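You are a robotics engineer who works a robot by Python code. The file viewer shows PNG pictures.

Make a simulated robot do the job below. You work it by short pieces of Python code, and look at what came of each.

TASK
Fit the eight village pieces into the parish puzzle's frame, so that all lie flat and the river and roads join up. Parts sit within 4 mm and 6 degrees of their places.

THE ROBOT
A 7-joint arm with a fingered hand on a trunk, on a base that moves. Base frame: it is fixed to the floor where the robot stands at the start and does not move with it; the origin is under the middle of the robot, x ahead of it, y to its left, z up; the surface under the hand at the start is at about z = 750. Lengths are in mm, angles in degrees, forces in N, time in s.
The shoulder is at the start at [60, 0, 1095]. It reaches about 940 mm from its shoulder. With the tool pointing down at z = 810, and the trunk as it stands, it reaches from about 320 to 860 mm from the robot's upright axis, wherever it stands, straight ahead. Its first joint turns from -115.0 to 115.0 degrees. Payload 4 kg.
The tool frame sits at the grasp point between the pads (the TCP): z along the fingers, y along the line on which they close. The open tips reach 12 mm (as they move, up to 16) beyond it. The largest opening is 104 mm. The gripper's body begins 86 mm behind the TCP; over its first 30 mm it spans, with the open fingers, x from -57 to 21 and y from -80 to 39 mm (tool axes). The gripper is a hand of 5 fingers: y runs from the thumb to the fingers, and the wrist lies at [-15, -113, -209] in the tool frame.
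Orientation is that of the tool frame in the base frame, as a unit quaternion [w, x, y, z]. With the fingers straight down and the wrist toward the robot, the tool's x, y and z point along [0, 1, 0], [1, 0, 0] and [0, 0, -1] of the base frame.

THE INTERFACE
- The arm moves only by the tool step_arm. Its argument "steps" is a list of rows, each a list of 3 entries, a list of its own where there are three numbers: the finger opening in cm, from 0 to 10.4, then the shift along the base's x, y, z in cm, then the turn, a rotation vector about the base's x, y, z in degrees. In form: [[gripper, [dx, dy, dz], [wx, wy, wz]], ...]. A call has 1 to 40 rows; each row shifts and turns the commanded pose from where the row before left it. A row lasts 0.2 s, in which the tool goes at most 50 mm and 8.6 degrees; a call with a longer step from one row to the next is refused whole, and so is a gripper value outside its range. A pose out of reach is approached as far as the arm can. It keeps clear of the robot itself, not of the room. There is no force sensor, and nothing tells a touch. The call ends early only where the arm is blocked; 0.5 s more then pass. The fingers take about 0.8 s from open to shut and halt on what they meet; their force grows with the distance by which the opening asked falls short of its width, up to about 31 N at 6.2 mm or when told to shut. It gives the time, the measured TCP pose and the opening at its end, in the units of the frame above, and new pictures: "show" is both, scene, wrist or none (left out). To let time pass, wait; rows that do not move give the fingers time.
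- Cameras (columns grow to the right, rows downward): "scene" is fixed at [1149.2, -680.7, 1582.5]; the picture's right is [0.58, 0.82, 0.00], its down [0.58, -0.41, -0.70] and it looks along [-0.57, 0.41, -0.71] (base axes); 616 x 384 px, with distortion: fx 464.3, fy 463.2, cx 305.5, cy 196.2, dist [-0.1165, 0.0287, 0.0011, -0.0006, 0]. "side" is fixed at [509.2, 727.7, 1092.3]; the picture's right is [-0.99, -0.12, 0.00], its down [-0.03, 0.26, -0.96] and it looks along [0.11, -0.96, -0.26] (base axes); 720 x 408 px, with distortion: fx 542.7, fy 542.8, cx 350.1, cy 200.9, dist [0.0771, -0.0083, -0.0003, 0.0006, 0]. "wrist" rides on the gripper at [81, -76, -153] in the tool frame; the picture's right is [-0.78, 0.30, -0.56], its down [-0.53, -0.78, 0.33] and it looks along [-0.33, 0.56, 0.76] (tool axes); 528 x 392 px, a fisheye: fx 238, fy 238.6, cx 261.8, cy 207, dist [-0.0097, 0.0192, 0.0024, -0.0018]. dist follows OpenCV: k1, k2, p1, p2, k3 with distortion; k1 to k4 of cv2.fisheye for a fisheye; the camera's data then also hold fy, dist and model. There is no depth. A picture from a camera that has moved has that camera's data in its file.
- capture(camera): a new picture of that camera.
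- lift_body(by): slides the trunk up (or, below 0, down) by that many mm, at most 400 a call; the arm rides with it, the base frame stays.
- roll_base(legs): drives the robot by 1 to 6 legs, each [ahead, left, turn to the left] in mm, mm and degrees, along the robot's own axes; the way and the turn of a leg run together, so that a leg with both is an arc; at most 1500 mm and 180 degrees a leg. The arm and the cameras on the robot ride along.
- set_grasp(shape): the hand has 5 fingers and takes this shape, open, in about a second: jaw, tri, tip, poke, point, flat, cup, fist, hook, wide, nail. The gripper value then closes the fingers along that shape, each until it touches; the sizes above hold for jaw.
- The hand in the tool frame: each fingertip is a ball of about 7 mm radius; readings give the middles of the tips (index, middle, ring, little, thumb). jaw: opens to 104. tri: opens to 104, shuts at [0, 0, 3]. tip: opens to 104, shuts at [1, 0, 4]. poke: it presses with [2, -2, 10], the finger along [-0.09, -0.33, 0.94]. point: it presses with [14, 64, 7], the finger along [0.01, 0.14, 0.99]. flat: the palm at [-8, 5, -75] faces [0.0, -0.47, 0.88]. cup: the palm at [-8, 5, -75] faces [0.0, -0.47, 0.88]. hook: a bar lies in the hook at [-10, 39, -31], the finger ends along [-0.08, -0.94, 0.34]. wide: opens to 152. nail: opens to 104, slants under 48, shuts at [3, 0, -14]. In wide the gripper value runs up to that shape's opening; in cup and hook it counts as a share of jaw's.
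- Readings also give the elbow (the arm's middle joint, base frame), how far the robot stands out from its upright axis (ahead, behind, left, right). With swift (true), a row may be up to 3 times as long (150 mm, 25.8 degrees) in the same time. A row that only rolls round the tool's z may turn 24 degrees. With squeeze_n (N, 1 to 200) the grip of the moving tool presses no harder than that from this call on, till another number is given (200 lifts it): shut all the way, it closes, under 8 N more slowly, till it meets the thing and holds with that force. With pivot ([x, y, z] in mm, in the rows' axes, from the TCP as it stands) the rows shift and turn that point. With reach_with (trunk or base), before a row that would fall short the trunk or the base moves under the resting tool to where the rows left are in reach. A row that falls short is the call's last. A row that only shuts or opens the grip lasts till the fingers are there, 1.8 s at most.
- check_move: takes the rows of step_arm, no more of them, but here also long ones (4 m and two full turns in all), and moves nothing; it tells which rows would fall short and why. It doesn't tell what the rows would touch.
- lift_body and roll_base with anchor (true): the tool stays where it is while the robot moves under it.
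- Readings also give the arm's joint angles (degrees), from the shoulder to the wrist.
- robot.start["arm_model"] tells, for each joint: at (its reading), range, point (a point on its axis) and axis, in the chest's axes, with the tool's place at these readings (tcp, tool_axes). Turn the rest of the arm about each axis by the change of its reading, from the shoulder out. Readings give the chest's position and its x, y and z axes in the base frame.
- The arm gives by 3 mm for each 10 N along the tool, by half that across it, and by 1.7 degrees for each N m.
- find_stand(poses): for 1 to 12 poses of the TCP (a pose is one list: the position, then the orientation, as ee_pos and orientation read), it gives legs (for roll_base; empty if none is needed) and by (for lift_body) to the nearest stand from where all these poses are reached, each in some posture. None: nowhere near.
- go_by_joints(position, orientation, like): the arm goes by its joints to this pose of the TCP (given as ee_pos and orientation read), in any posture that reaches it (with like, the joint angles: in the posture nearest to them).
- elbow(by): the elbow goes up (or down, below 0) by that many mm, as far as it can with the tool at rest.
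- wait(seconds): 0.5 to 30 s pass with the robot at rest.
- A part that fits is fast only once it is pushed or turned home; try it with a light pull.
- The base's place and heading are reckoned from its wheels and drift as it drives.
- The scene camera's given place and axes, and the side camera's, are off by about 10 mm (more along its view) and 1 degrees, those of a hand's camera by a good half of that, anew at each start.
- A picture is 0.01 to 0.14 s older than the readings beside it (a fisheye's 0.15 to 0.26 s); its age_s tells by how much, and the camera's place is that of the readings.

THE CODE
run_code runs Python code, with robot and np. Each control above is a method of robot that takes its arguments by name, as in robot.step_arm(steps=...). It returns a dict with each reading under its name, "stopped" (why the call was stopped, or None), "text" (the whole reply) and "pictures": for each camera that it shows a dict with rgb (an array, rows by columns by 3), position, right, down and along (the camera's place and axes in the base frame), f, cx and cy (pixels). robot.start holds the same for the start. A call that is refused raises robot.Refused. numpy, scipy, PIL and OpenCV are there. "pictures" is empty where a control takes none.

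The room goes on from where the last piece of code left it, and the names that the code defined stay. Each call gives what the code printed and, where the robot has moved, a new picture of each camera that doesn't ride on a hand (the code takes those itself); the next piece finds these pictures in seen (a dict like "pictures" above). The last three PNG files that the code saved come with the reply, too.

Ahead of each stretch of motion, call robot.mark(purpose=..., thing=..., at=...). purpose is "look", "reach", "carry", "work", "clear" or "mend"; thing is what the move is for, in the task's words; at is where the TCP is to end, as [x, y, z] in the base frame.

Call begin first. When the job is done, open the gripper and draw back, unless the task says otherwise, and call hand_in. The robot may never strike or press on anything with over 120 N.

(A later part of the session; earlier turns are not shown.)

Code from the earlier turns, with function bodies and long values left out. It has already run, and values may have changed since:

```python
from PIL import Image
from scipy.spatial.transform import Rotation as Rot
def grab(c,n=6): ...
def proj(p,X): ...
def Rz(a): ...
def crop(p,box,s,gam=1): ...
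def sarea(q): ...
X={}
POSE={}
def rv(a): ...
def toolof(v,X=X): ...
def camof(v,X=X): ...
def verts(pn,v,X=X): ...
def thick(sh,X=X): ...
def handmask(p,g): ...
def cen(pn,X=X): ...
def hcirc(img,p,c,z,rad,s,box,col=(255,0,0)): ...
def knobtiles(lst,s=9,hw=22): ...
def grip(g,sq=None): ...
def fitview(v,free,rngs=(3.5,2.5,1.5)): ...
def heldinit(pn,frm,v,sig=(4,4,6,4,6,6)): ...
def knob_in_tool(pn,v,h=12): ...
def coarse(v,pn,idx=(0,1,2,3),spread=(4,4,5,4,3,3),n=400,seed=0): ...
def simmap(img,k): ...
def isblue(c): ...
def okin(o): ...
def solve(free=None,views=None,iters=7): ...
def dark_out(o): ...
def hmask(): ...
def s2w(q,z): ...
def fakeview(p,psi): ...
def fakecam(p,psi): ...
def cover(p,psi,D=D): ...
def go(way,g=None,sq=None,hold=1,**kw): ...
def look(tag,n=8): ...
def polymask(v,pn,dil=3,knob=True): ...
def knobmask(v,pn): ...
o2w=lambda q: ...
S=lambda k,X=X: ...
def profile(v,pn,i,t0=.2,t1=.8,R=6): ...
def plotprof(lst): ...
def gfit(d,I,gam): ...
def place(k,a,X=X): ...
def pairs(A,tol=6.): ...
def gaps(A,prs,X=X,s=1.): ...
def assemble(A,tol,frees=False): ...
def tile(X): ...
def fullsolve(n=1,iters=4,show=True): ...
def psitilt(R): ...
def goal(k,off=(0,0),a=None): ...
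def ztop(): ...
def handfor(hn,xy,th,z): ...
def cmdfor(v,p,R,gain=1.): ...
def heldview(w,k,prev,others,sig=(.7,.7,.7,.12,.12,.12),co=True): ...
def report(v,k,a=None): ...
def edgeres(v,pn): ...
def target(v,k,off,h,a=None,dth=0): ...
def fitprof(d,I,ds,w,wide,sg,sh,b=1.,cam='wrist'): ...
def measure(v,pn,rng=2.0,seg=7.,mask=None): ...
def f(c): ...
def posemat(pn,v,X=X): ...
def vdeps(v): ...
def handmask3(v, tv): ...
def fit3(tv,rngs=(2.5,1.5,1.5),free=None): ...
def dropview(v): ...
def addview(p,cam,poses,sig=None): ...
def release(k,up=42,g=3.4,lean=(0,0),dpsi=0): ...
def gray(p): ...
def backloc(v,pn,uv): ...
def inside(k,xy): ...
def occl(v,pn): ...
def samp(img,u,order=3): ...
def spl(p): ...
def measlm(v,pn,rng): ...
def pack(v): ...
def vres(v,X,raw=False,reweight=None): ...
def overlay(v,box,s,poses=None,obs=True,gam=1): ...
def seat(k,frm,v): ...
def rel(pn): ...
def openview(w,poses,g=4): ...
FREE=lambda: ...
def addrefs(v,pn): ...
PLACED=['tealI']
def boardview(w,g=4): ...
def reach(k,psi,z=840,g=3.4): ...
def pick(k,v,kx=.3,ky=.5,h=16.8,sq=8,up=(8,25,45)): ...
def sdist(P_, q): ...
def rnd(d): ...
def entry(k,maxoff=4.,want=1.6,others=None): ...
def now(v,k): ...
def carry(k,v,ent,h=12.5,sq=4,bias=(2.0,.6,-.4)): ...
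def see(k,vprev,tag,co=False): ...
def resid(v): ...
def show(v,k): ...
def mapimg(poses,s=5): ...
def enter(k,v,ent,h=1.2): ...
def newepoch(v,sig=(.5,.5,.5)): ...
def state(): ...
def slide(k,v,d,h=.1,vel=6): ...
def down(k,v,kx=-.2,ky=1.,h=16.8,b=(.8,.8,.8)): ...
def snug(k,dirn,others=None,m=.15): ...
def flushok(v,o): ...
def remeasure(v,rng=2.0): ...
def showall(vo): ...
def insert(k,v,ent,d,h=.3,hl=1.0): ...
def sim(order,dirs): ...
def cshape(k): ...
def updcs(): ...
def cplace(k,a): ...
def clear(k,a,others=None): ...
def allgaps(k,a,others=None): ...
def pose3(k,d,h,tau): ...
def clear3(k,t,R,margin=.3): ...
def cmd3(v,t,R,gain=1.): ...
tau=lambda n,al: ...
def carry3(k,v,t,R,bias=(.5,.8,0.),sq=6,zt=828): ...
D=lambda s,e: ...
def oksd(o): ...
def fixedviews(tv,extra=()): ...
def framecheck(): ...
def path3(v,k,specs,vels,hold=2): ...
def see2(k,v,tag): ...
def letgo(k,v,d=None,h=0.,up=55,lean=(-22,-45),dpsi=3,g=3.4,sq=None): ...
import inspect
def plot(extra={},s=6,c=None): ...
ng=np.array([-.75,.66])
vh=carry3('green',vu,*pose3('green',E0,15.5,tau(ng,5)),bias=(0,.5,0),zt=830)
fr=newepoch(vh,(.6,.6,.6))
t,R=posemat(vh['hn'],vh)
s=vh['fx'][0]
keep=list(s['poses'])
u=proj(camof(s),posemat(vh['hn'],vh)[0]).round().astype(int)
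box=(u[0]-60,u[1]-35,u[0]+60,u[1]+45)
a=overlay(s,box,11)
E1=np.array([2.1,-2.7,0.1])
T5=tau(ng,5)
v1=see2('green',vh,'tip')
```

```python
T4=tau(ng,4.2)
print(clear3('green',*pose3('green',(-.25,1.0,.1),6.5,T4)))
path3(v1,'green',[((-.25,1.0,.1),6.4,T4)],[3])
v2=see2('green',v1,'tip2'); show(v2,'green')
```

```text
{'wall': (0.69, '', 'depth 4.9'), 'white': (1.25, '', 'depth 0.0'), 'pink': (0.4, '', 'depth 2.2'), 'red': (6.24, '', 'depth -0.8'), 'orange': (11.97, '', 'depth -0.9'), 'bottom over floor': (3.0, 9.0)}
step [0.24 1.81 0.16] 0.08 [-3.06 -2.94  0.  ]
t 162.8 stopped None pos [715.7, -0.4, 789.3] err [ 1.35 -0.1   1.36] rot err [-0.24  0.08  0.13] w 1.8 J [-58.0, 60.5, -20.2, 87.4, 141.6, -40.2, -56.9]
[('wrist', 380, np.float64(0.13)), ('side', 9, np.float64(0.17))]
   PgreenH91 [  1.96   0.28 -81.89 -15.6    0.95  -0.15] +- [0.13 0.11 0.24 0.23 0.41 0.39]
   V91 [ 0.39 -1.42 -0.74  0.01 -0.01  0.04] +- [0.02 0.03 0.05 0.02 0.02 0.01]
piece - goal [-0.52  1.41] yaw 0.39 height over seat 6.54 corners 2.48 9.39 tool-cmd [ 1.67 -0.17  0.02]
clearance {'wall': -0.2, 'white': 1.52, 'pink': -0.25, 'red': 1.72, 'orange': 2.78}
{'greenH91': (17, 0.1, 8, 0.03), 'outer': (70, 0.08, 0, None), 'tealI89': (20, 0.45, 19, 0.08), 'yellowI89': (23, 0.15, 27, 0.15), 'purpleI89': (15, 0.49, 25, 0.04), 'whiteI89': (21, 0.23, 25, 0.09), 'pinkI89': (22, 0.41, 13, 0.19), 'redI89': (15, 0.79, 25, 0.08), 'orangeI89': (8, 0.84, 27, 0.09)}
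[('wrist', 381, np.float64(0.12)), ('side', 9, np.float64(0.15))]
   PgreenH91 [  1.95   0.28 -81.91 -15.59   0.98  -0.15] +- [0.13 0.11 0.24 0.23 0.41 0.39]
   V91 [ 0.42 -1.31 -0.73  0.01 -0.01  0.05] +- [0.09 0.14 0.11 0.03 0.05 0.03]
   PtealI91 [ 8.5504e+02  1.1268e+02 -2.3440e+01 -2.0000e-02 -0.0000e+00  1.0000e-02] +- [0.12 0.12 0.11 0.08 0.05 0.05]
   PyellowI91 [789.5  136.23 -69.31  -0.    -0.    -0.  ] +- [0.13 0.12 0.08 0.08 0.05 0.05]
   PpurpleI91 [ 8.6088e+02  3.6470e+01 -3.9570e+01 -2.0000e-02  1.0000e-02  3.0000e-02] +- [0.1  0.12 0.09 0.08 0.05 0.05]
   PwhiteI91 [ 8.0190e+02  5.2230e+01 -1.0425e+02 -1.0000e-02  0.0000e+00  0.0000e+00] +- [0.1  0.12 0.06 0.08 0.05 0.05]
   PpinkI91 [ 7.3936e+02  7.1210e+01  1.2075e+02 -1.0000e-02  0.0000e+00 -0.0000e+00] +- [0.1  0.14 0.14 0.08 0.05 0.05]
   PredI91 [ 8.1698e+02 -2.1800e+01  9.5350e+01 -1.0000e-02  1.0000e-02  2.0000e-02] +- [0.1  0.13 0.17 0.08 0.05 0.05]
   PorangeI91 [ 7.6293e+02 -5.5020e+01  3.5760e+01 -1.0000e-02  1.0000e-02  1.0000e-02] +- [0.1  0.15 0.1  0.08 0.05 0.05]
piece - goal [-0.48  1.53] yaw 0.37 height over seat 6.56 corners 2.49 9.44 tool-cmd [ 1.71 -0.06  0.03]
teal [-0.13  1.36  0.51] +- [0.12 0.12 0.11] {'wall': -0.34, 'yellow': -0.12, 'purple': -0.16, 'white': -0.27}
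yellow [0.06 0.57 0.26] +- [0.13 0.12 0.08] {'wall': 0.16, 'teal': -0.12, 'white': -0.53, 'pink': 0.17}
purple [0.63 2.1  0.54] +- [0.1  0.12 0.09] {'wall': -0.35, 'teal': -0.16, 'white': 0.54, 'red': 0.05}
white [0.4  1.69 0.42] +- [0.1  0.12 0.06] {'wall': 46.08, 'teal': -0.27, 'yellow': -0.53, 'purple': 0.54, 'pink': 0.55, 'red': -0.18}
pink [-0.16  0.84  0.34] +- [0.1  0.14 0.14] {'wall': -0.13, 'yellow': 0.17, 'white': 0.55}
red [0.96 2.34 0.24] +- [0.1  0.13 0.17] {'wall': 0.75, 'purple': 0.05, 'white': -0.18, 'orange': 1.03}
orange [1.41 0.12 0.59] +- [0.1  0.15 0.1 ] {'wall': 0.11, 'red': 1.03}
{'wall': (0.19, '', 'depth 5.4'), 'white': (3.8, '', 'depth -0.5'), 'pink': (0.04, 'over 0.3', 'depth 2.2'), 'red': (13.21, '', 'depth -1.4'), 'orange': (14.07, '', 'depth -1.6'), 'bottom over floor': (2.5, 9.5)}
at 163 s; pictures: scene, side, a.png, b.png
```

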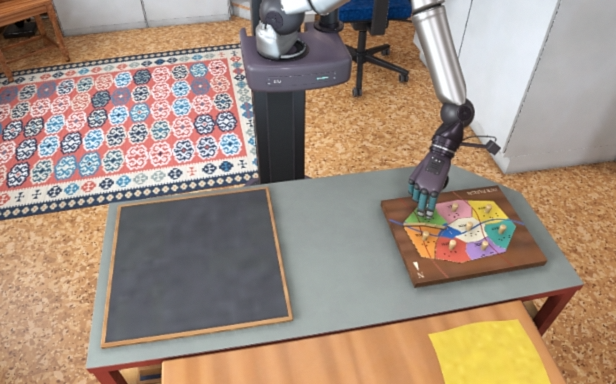

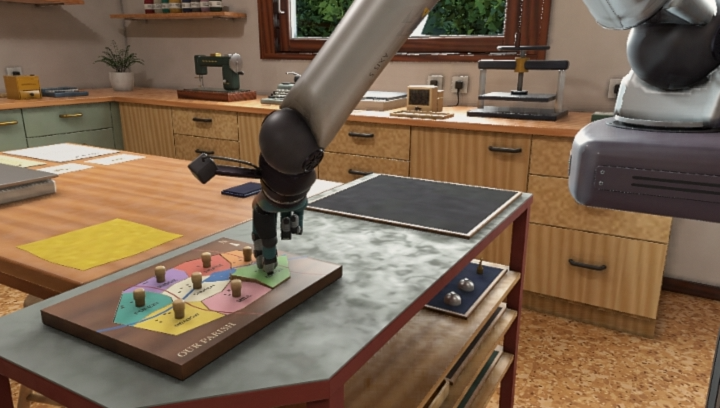

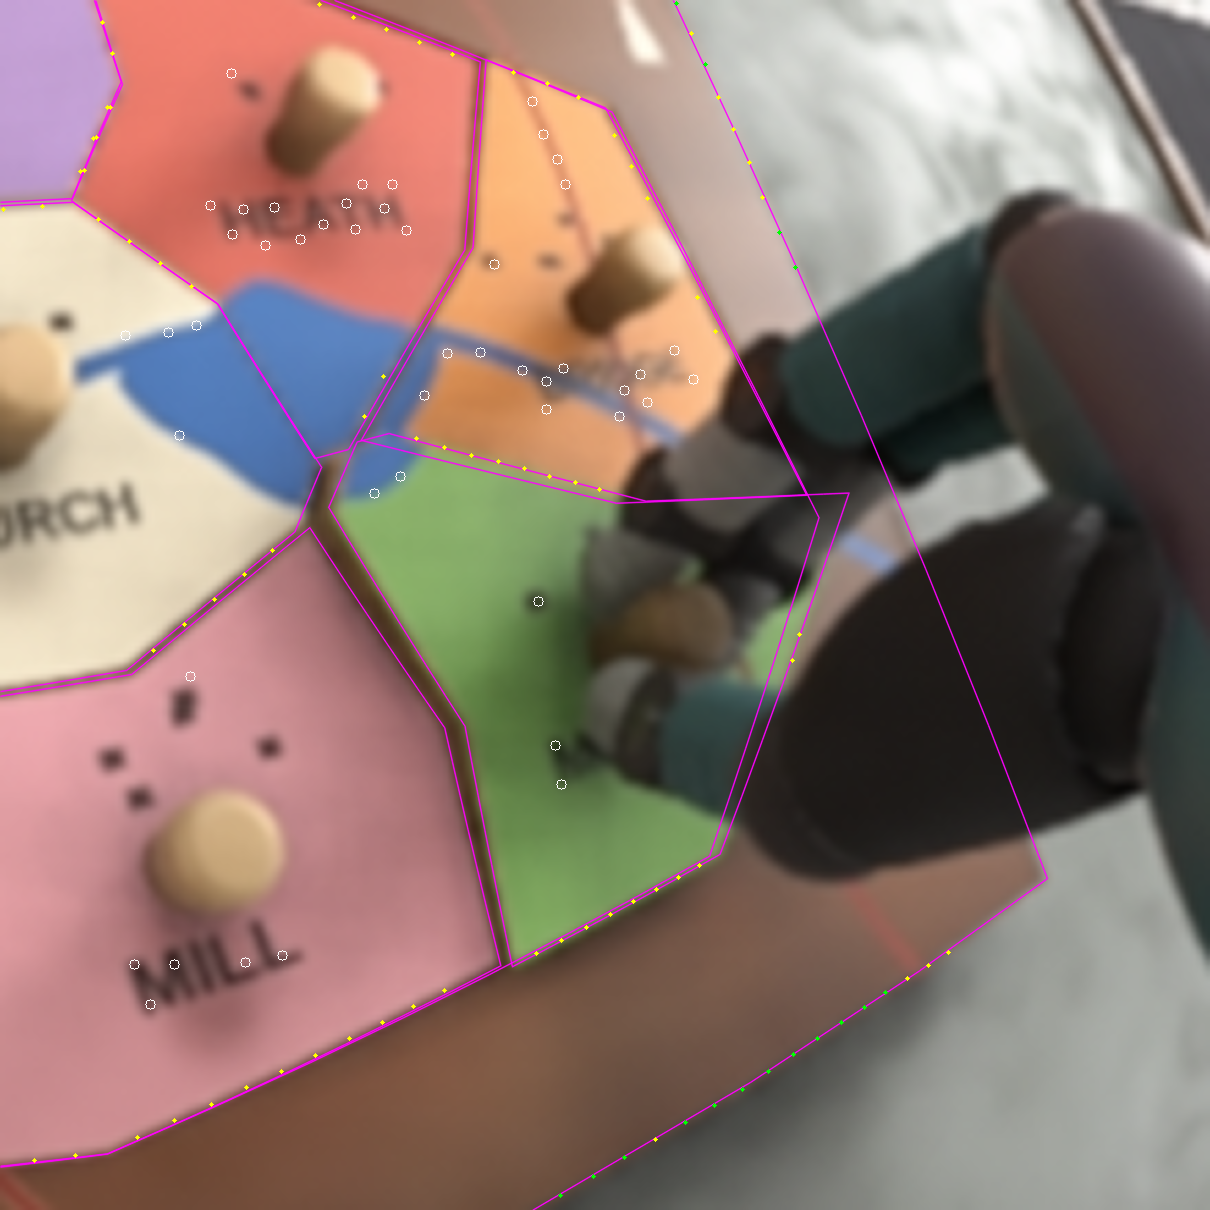

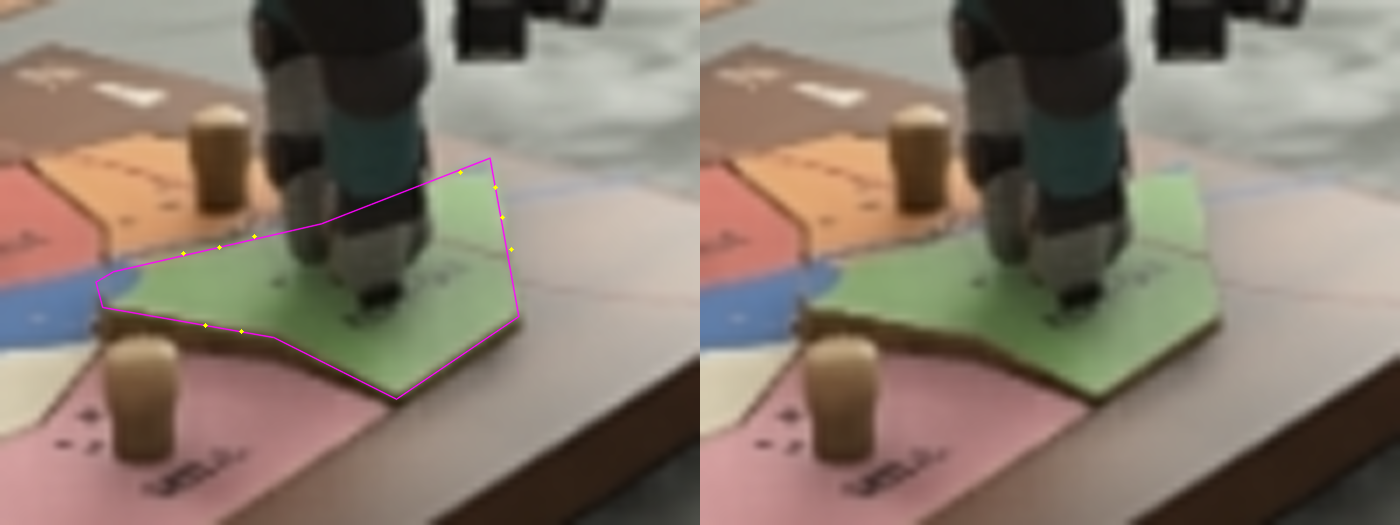

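```python
path3(v2,'green',[((-.3,1.2,.35),4.0,tau(ng,2.9)),((-.2,.8,.3),0.0,(0,0))],[4,4])
v3=see2('green',v2,'set'); show(v3,'green')
```

```text
step [ 0.64 -0.65 -2.46] 0.07 [-1.88 -1.25  0.  ]
step [ 0.69 -0.92 -3.89] -0.02 [ 0.04  0.92 -0.  ]
t 164.3 stopped None pos [716.2, -2.0, 782.3] err [ 0.52 -0.13  0.71] rot err [-0.58  0.03  0.31] w 5.1 J [-51.6, 59.9, -13.9, 85.1, 141.1, -42.4, -61.5]
[('wrist', 380, np.float64(0.12)), ('side', 2, np.float64(0.35))]
   PgreenH93 [  1.89   0.66 -82.02 -15.06   1.29  -0.19] +- [0.14 0.14 0.3  0.29 0.47 0.55]
   V93 [ 0.81 -0.1   0.49  0.03 -0.11 -0.03] +- [0.02 0.03 0.05 0.02 0.02 0.01]
piece - goal [0.22 1.31] yaw 0.28 height over seat 0.76 corners 0.57 0.99 tool-cmd [1.8  0.29 0.26]
clearance {'wall': 0.59, 'white': 0.96, 'pink': -0.09, 'red': 0.96, 'orange': 2.04}
{'greenH93': (11, 0.15, 8, 0.06), 'outer': (73, 0.08, 0, None), 'tealI91': (21, 0.42, 17, 0.1), 'yellowI91': (23, 0.12, 27, 0.17), 'purpleI91': (12, 0.2, 28, 0.03), 'whiteI91': (17, 0.47, 25, 0.08), 'pinkI91': (25, 0.48, 15, 0.17), 'redI91': (14, 0.88, 27, 0.11), 'orangeI91': (7, 0.96, 30, 0.13)}
[('wrist', 380, np.float64(0.13)), ('side', 2, np.float64(0.33))]
   PgreenH93 [  1.89   0.65 -82.03 -15.06   1.26  -0.19] +- [0.14 0.14 0.29 0.29 0.47 0.55]
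   V93 [ 0.87 -0.07  0.55  0.   -0.07 -0.04] +- [0.09 0.14 0.1  0.03 0.05 0.03]
   PtealI93 [ 8.5513e+02  1.1271e+02 -2.3500e+01 -1.0000e-02 -0.0000e+00  1.0000e-02] +- [0.12 0.12 0.1  0.08 0.05 0.05]
   PyellowI93 [ 7.8955e+02  1.3621e+02 -6.9310e+01  1.0000e-02 -0.0000e+00 -0.0000e+00] +- [0.13 0.12 0.08 0.08 0.05 0.05]
   PpurpleI93 [ 8.6081e+02  3.6500e+01 -3.9650e+01 -1.0000e-02  0.0000e+00  1.0000e-02] +- [0.1  0.12 0.08 0.08 0.05 0.05]
   PwhiteI93 [ 8.0197e+02  5.2220e+01 -1.0426e+02 -1.0000e-02 -0.0000e+00  0.0000e+00] +- [0.1  0.12 0.06 0.08 0.05 0.05]
   PpinkI93 [739.55  71.38 121.09  -0.    -0.    -0.  ] +- [0.11 0.14 0.14 0.08 0.05 0.05]
   PredI93 [ 8.1712e+02 -2.1860e+01  9.5430e+01  1.0000e-02  0.0000e+00  2.0000e-02] +- [0.1  0.13 0.16 0.08 0.05 0.05]
   PorangeI93 [ 7.6305e+02 -5.5110e+01  3.5910e+01 -1.0000e-02  1.0000e-02 -1.0000e-02] +- [0.1  0.14 0.09 0.08 0.05 0.05]
piece - goal [0.27 1.34] yaw 0.26 height over seat 0.83 corners 0.65 1.0 tool-cmd [1.86 0.32 0.33]
teal [-0.04  1.38  0.45] +- [0.12 0.12 0.1 ] {'wall': -0.39, 'yellow': -0.09, 'purple': -0.16, 'white': -0.21}
yellow [0.12 0.55 0.26] +- [0.13 0.12 0.08] {'wall': 0.16, 'teal': -0.09, 'white': -0.53, 'pink': 0.1}
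purple [0.56 2.12 0.46] +- [0.1  0.12 0.08] {'wall': -0.32, 'teal': -0.16, 'white': 0.4, 'red': -0.02}
white [0.47 1.68 0.4 ] +- [0.1  0.12 0.06] {'wall': 46.01, 'teal': -0.21, 'yellow': -0.53, 'purple': 0.4, 'pink': 0.5, 'red': -0.07}
pink [0.03 1.01 0.68] +- [0.11 0.14 0.14] {'wall': -0.32, 'yellow': 0.1, 'white': 0.5}
red [1.1  2.29 0.32] +- [0.1  0.13 0.16] {'wall': 0.6, 'purple': -0.02, 'white': -0.07, 'orange': 1.14}
orange [1.53 0.02 0.73] +- [0.1  0.14 0.09] {'wall': -0.05, 'red': 1.14}
{'wall': (0.65, '', 'depth 7.3'), 'white': (0.94, '', 'depth 6.9'), 'pink': (0.04, '', 'depth 7.1'), 'red': (1.01, '', 'depth 6.9'), 'orange': (2.01, '', 'depth 6.9'), 'bottom over floor': (0.6, 1.0)}
at 164 s; pictures: scene, side, a.png, b.png
```

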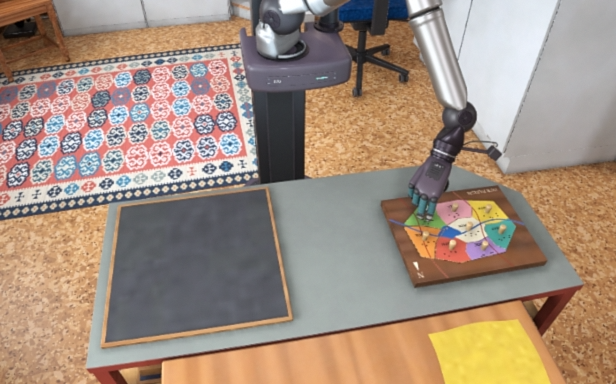

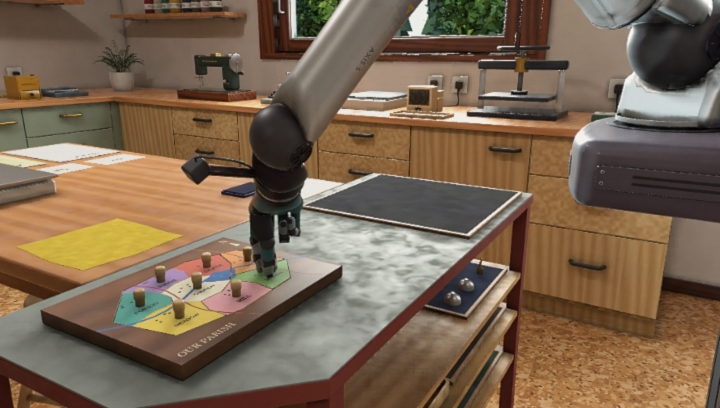

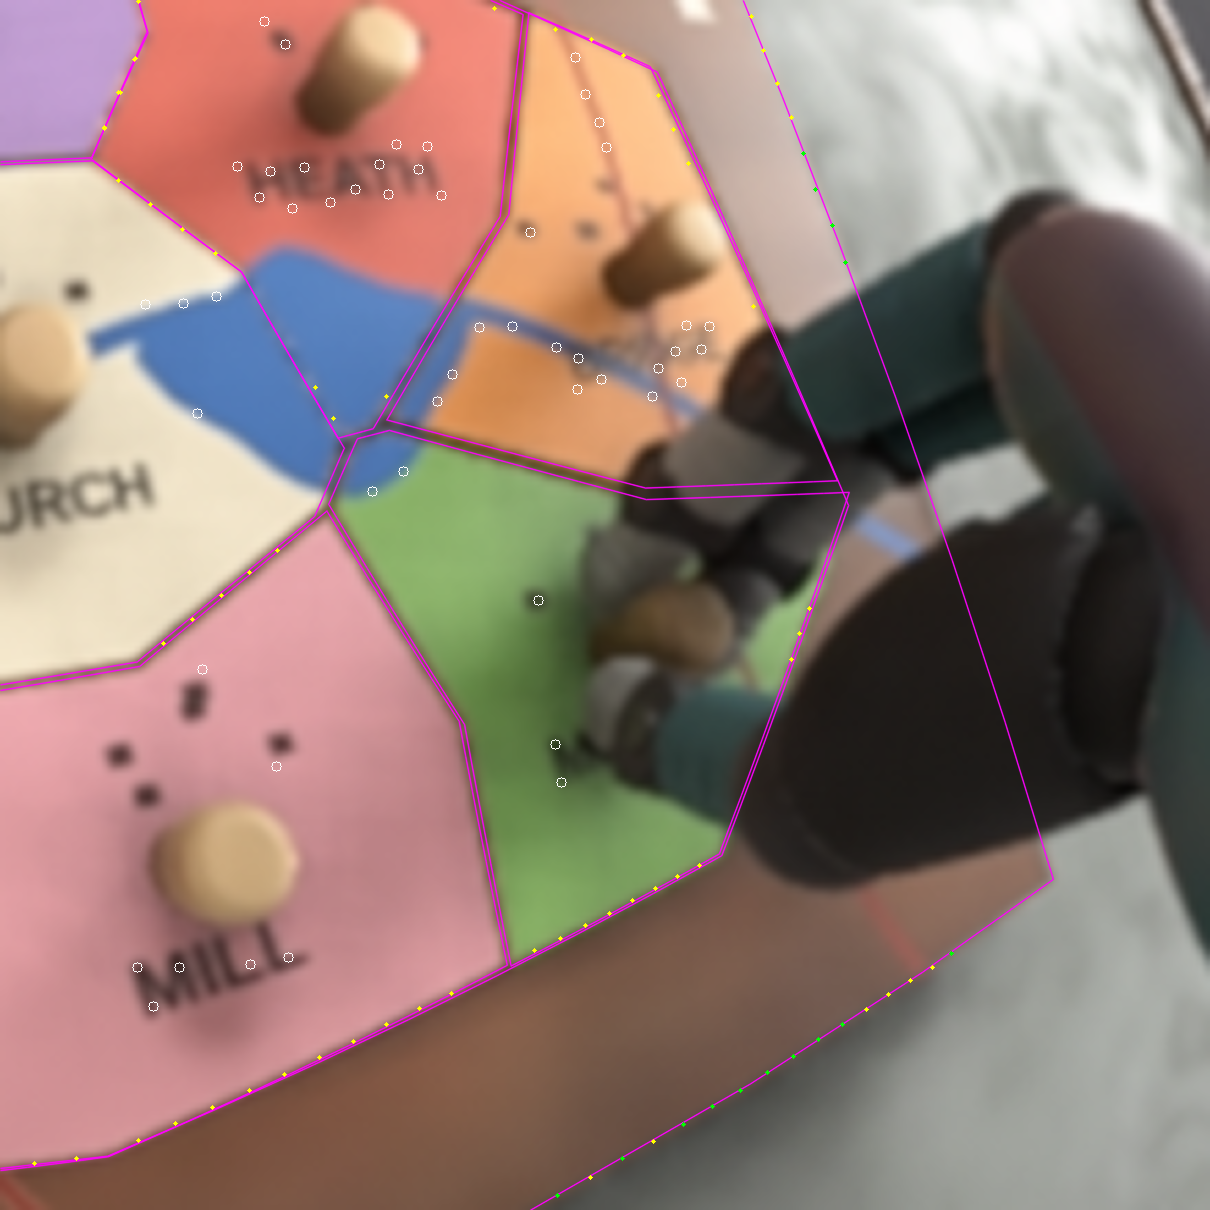

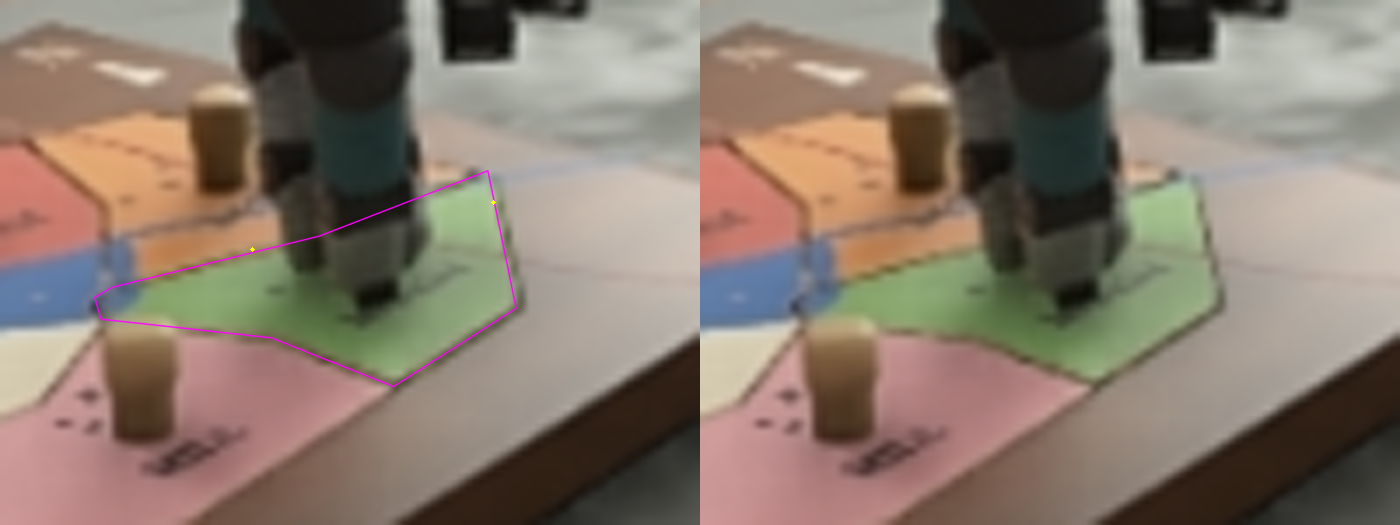

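```python
vo=letgo('green',v3,(0.25,0.5,0.25),h=-.3,up=125,lean=(-80,40),dpsi=10,g=3.4,sq=3); showall(vo)
```

```text
move [ 0.04 -0.87 -1.12] -0.01
t 165.1 stopped None pos [716.2, -2.6, 782.8] err [0.48 0.14 2.33] rot err [-0.35  0.07  0.42] w 3.8 J [-51.5, 59.9, -13.9, 85.1, 141.0, -42.2, -61.4]
t 168.9 stopped None pos [637.3, 36.9, 907.1] err [ 1.58 -0.36  1.63] rot err [-0.16  0.55 -0.02] w 33.3 J [-59.4, 35.0, -12.3, 105.1, 136.0, -45.4, -63.7]
[('wrist', 310, np.float64(0.11)), ('side', 35, np.float64(0.2))]
   V95 [ 0.85 -0.2   0.73 -0.05  0.01 -0.37] +- [0.11 0.21 0.16 0.05 0.04 0.03]
   PtealI95 [ 8.5499e+02  1.1209e+02 -2.3240e+01 -1.0000e-02  0.0000e+00  0.0000e+00] +- [0.12 0.11 0.23 0.08 0.05 0.05]
   PyellowI95 [789.61 135.79 -69.34   0.    -0.    -0.  ] +- [0.08 0.09 0.1  0.08 0.05 0.05]
   PpurpleI95 [860.47  36.22 -39.73  -0.     0.     0.  ] +- [0.32 0.16 0.45 0.08 0.05 0.05]
   PwhiteI95 [ 8.0196e+02  5.1700e+01 -1.0428e+02 -0.0000e+00  1.0000e-02  0.0000e+00] +- [0.08 0.1  0.1  0.08 0.05 0.05]
   PpinkI95 [ 7.3963e+02  7.1110e+01  1.2061e+02  2.0000e-02  0.0000e+00 -0.0000e+00] +- [0.09 0.11 0.2  0.08 0.05 0.05]
   PredI95 [ 8.1658e+02 -2.1160e+01  9.5340e+01 -1.0000e-02  0.0000e+00  0.0000e+00] +- [0.37 0.41 0.64 0.08 0.05 0.05]
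   PorangeI95 [ 7.6294e+02 -5.4580e+01  3.5910e+01 -1.0000e-02  0.0000e+00 -0.0000e+00] +- [0.29 0.23 0.39 0.08 0.05 0.05]
   PgreenI95 [ 7.1863e+02 -3.3700e+00 -1.5004e+02  0.0000e+00  0.0000e+00 -1.0000e-02] +- [0.11 0.14 0.29 0.08 0.05 0.05]
{'outer': (98, 0.08, 0, None), 'tealI95': (13, 0.13, 16, 0.08), 'yellowI95': (13, 0.2, 40, 0.08), 'purpleI95': (6, 0.33, 5, 0.07), 'whiteI95': (9, 0.29, 37, 0.08), 'pinkI95': (11, 0.35, 15, 0.13), 'redI95': (7, 0.3, 2, 0.26), 'orangeI95': (11, 0.29, 6, 0.1), 'greenI95': (5, 0.04, 16, 0.11)}
teal [-0.18  0.76  0.71] +- [0.12 0.11 0.23] {'wall': 0.05, 'yellow': -0.22, 'purple': -0.53, 'white': -0.42}
yellow [0.17 0.12 0.23] +- [0.08 0.09 0.1 ] {'wall': 0.58, 'teal': -0.22, 'white': -0.45, 'pink': -0.25}
purple [0.22 1.85 0.38] +- [0.32 0.16 0.45] {'wall': 0.06, 'teal': -0.53, 'white': -0.01, 'red': -0.78}
white [0.46 1.15 0.39] +- [0.08 0.1  0.1 ] {'wall': 45.84, 'teal': -0.42, 'yellow': -0.45, 'purple': -0.01, 'pink': 0.49, 'red': -1.34, 'orange': 7.97, 'green': 0.78}
pink [0.11 0.73 0.21] +- [0.09 0.11 0.2 ] {'wall': 0.24, 'yellow': -0.25, 'white': 0.49, 'green': 0.05}
red [0.57 2.99 0.23] +- [0.37 0.41 0.64] {'wall': 1.34, 'purple': -0.78, 'white': -1.34, 'orange': 0.79, 'green': -0.02}
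orange [1.42 0.56 0.73] +- [0.29 0.23 0.39] {'wall': 0.42, 'white': 7.97, 'red': 0.79, 'green': 1.05}
green [ 0.3   1.11 -0.23] +- [0.11 0.14 0.29] {'wall': 0.83, 'white': 0.78, 'pink': 0.05, 'red': -0.02, 'orange': 1.05}
at 169 s; pictures: scene, side, a.png, b.png
```

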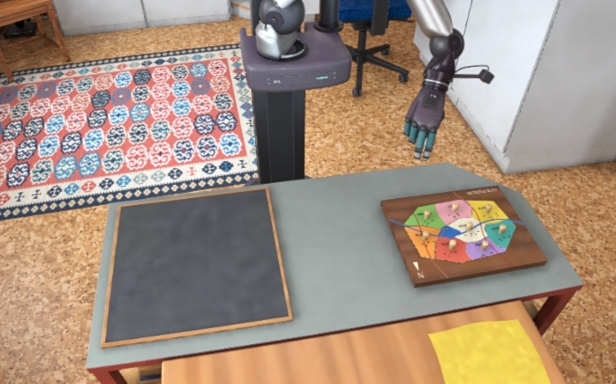

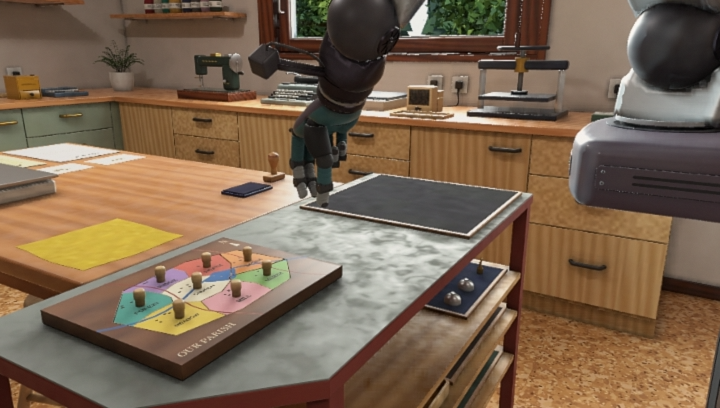

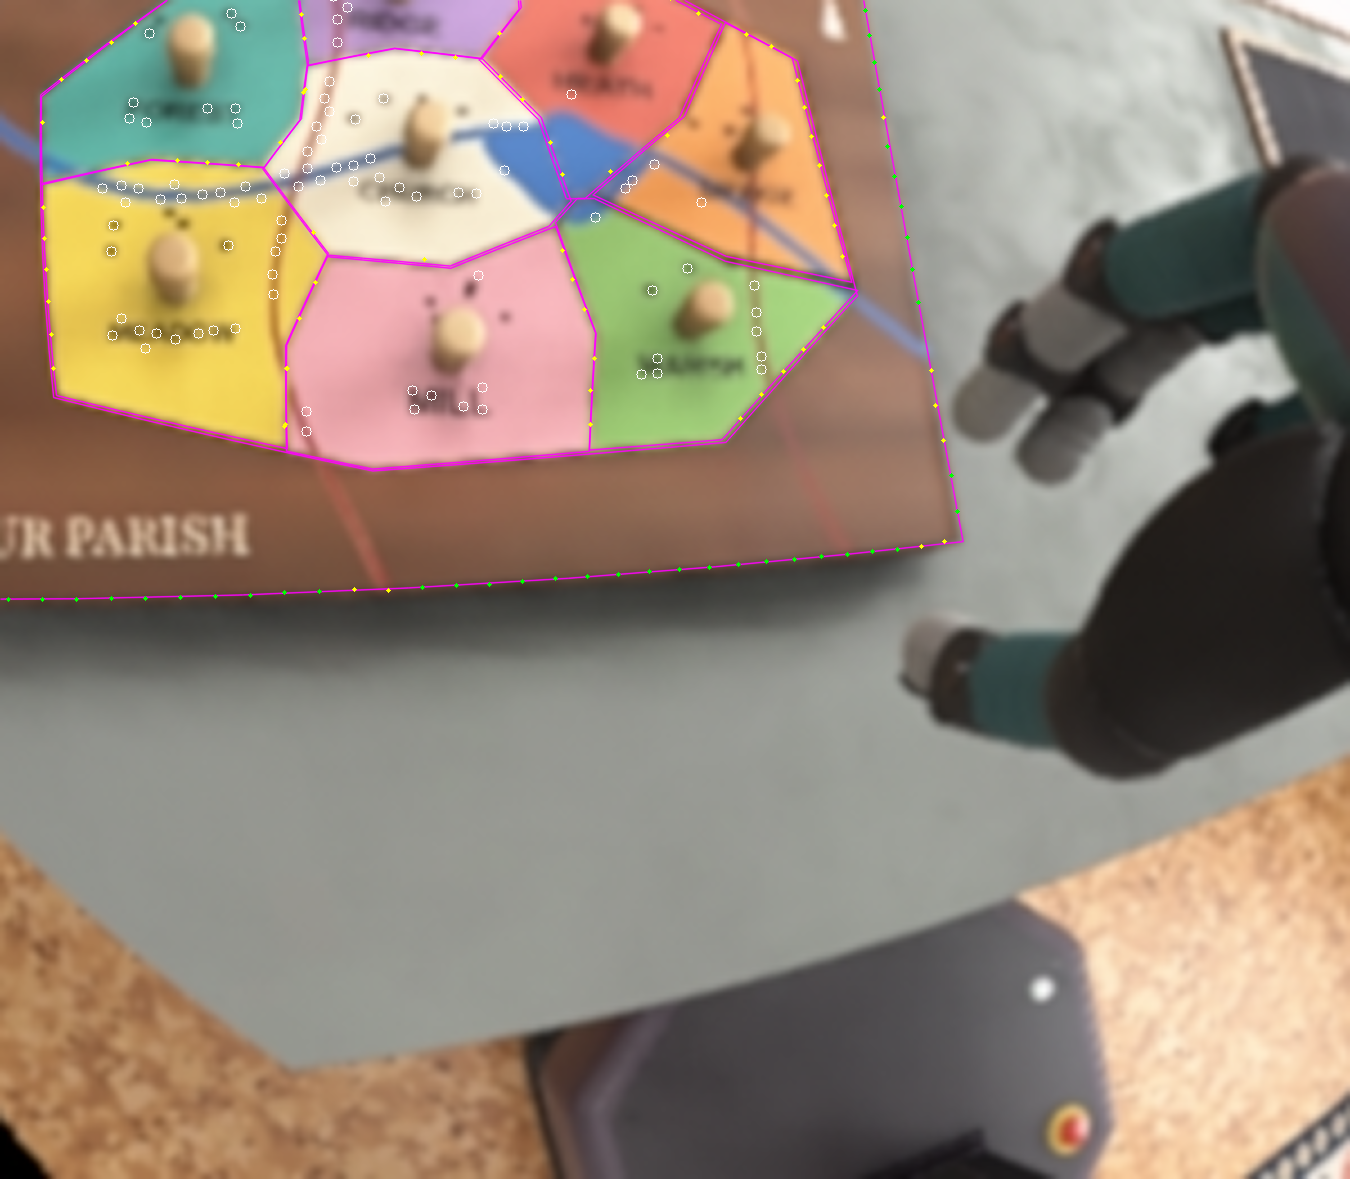

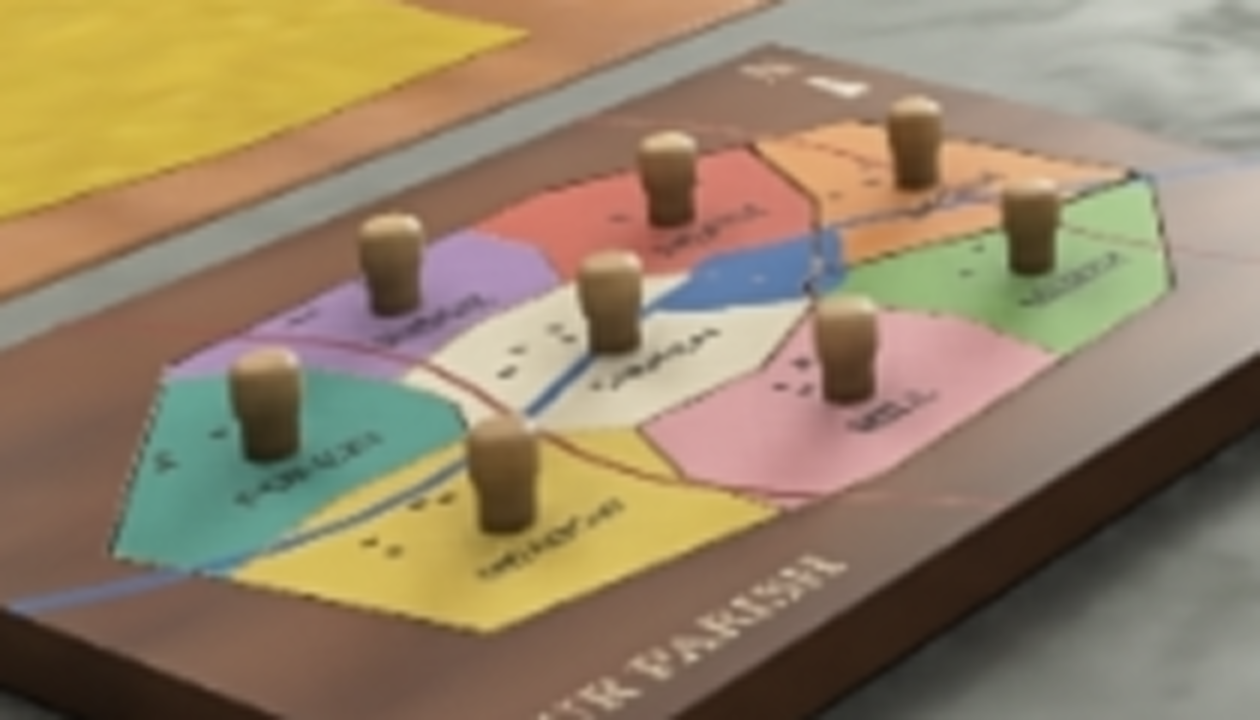

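```python
framecheck()
w=look('final'); sc=grab('scene',8); sd=grab('side',8)
Image.fromarray(np.array(crop(w,(10,40,290,260),5))).save('a.png')
Image.fromarray(np.array(crop(sc,(370,175,560,300),7))).save('b.png')
Image.fromarray(np.array(crop(sd,(90,230,320,350),6))).save('c.png')
for pn in PLACED:
    k=POSE[pn][0]; dd=rel(pn)-X['A'+k]; print(k,round(float(np.hypot(*dd[:2])),1),'mm',round(float(dd[2]),1),'deg')
```

```text
side {0: (26, -0.03), 1: (16, 0.21), 2: (27, -0.01), 3: (21, -0.06)}
scene {0: (16, -0.12), 1: (12, -0.12), 2: (19, -0.06), 3: (11, -0.12)}
frame shift [0.01 0.08 0.01] [0.04 0.04 0.02]
teal 0.8 mm 0.7 deg
yellow 0.2 mm 0.2 deg
purple 1.9 mm 0.4 deg
white 1.2 mm 0.4 deg
pink 0.7 mm 0.2 deg
red 3.0 mm 0.2 deg
orange 1.5 mm 0.7 deg
green 1.2 mm -0.2 deg
at 169 s; pictures: a.png, b.png, c.png
```

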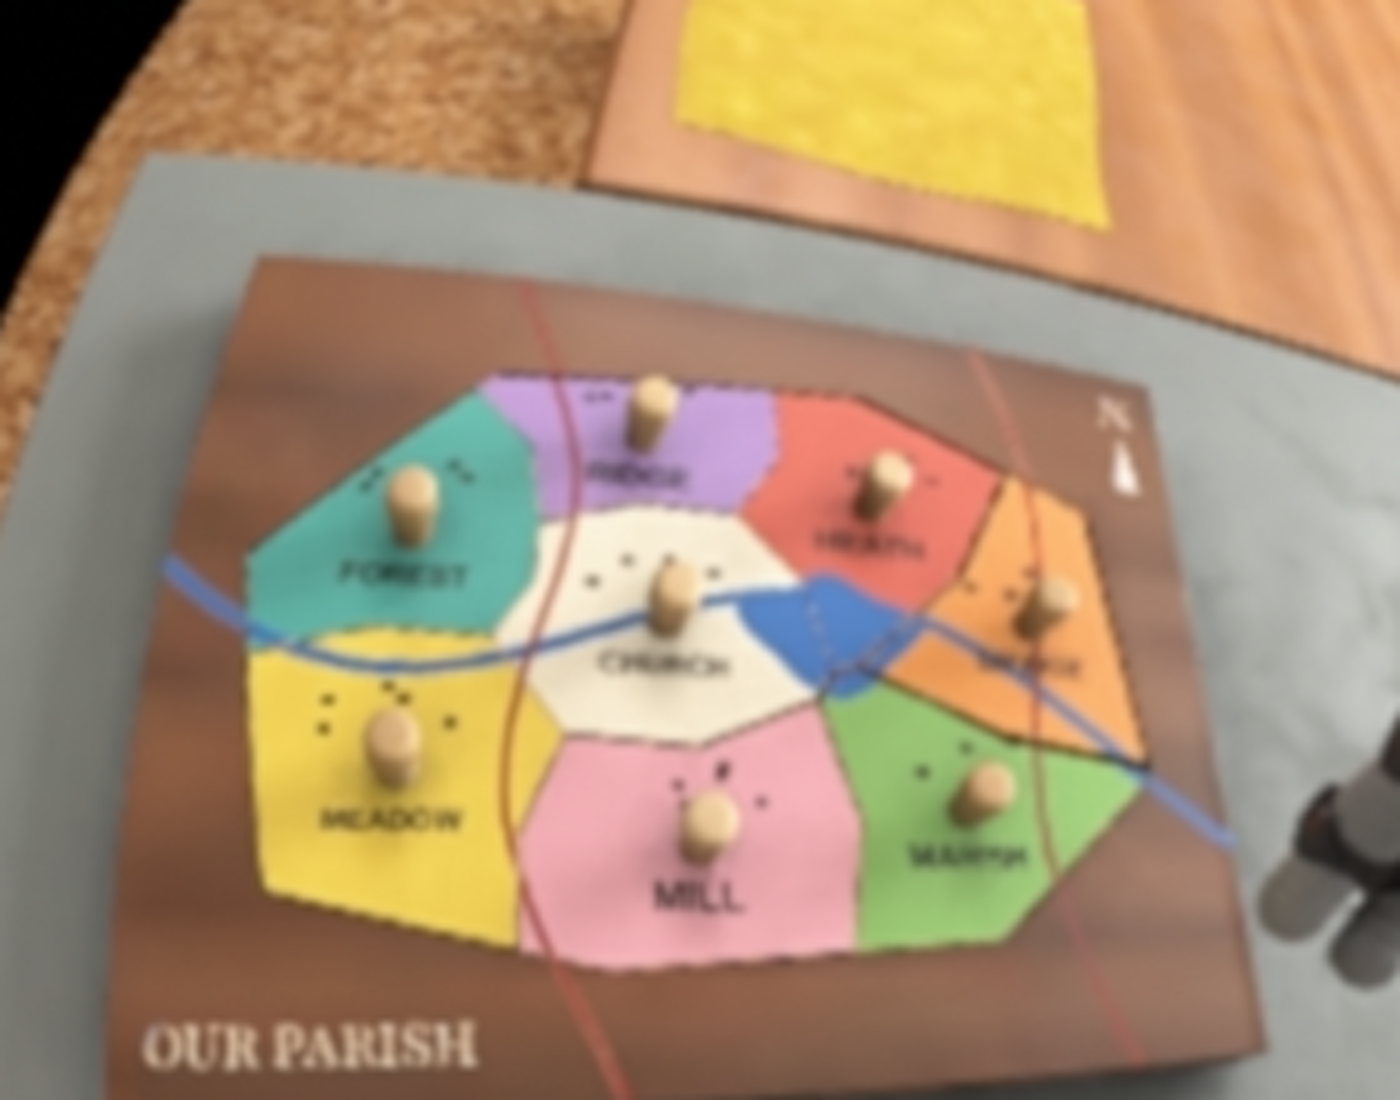

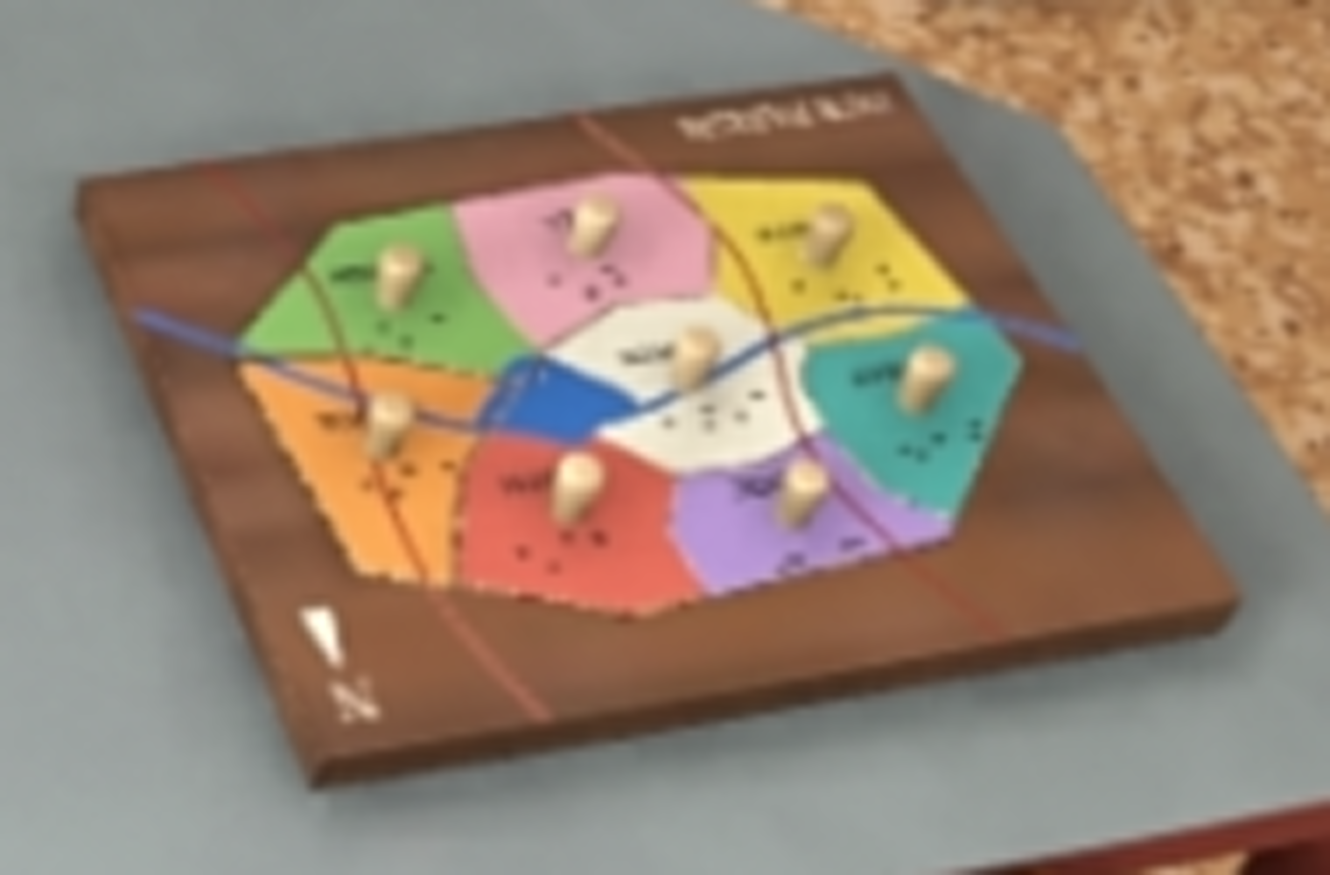

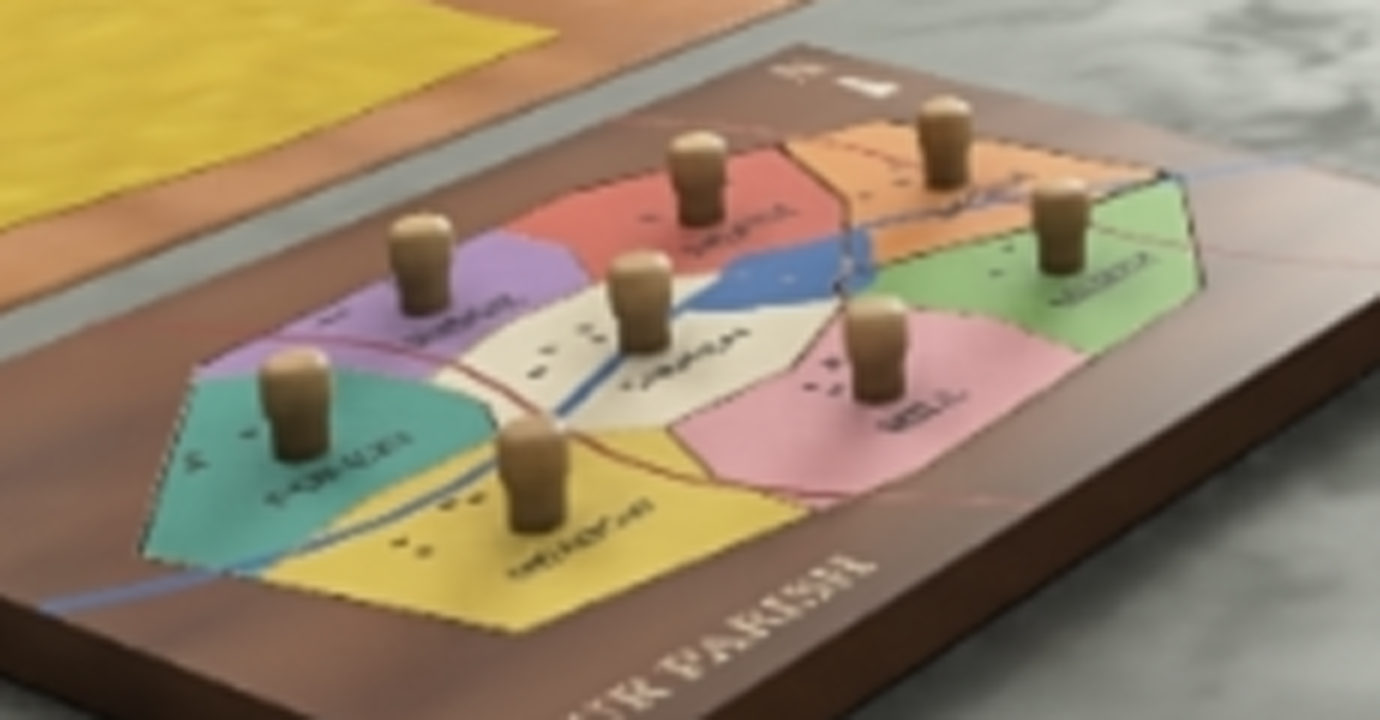

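Request:
hand_in()

```text
Handed in.
```

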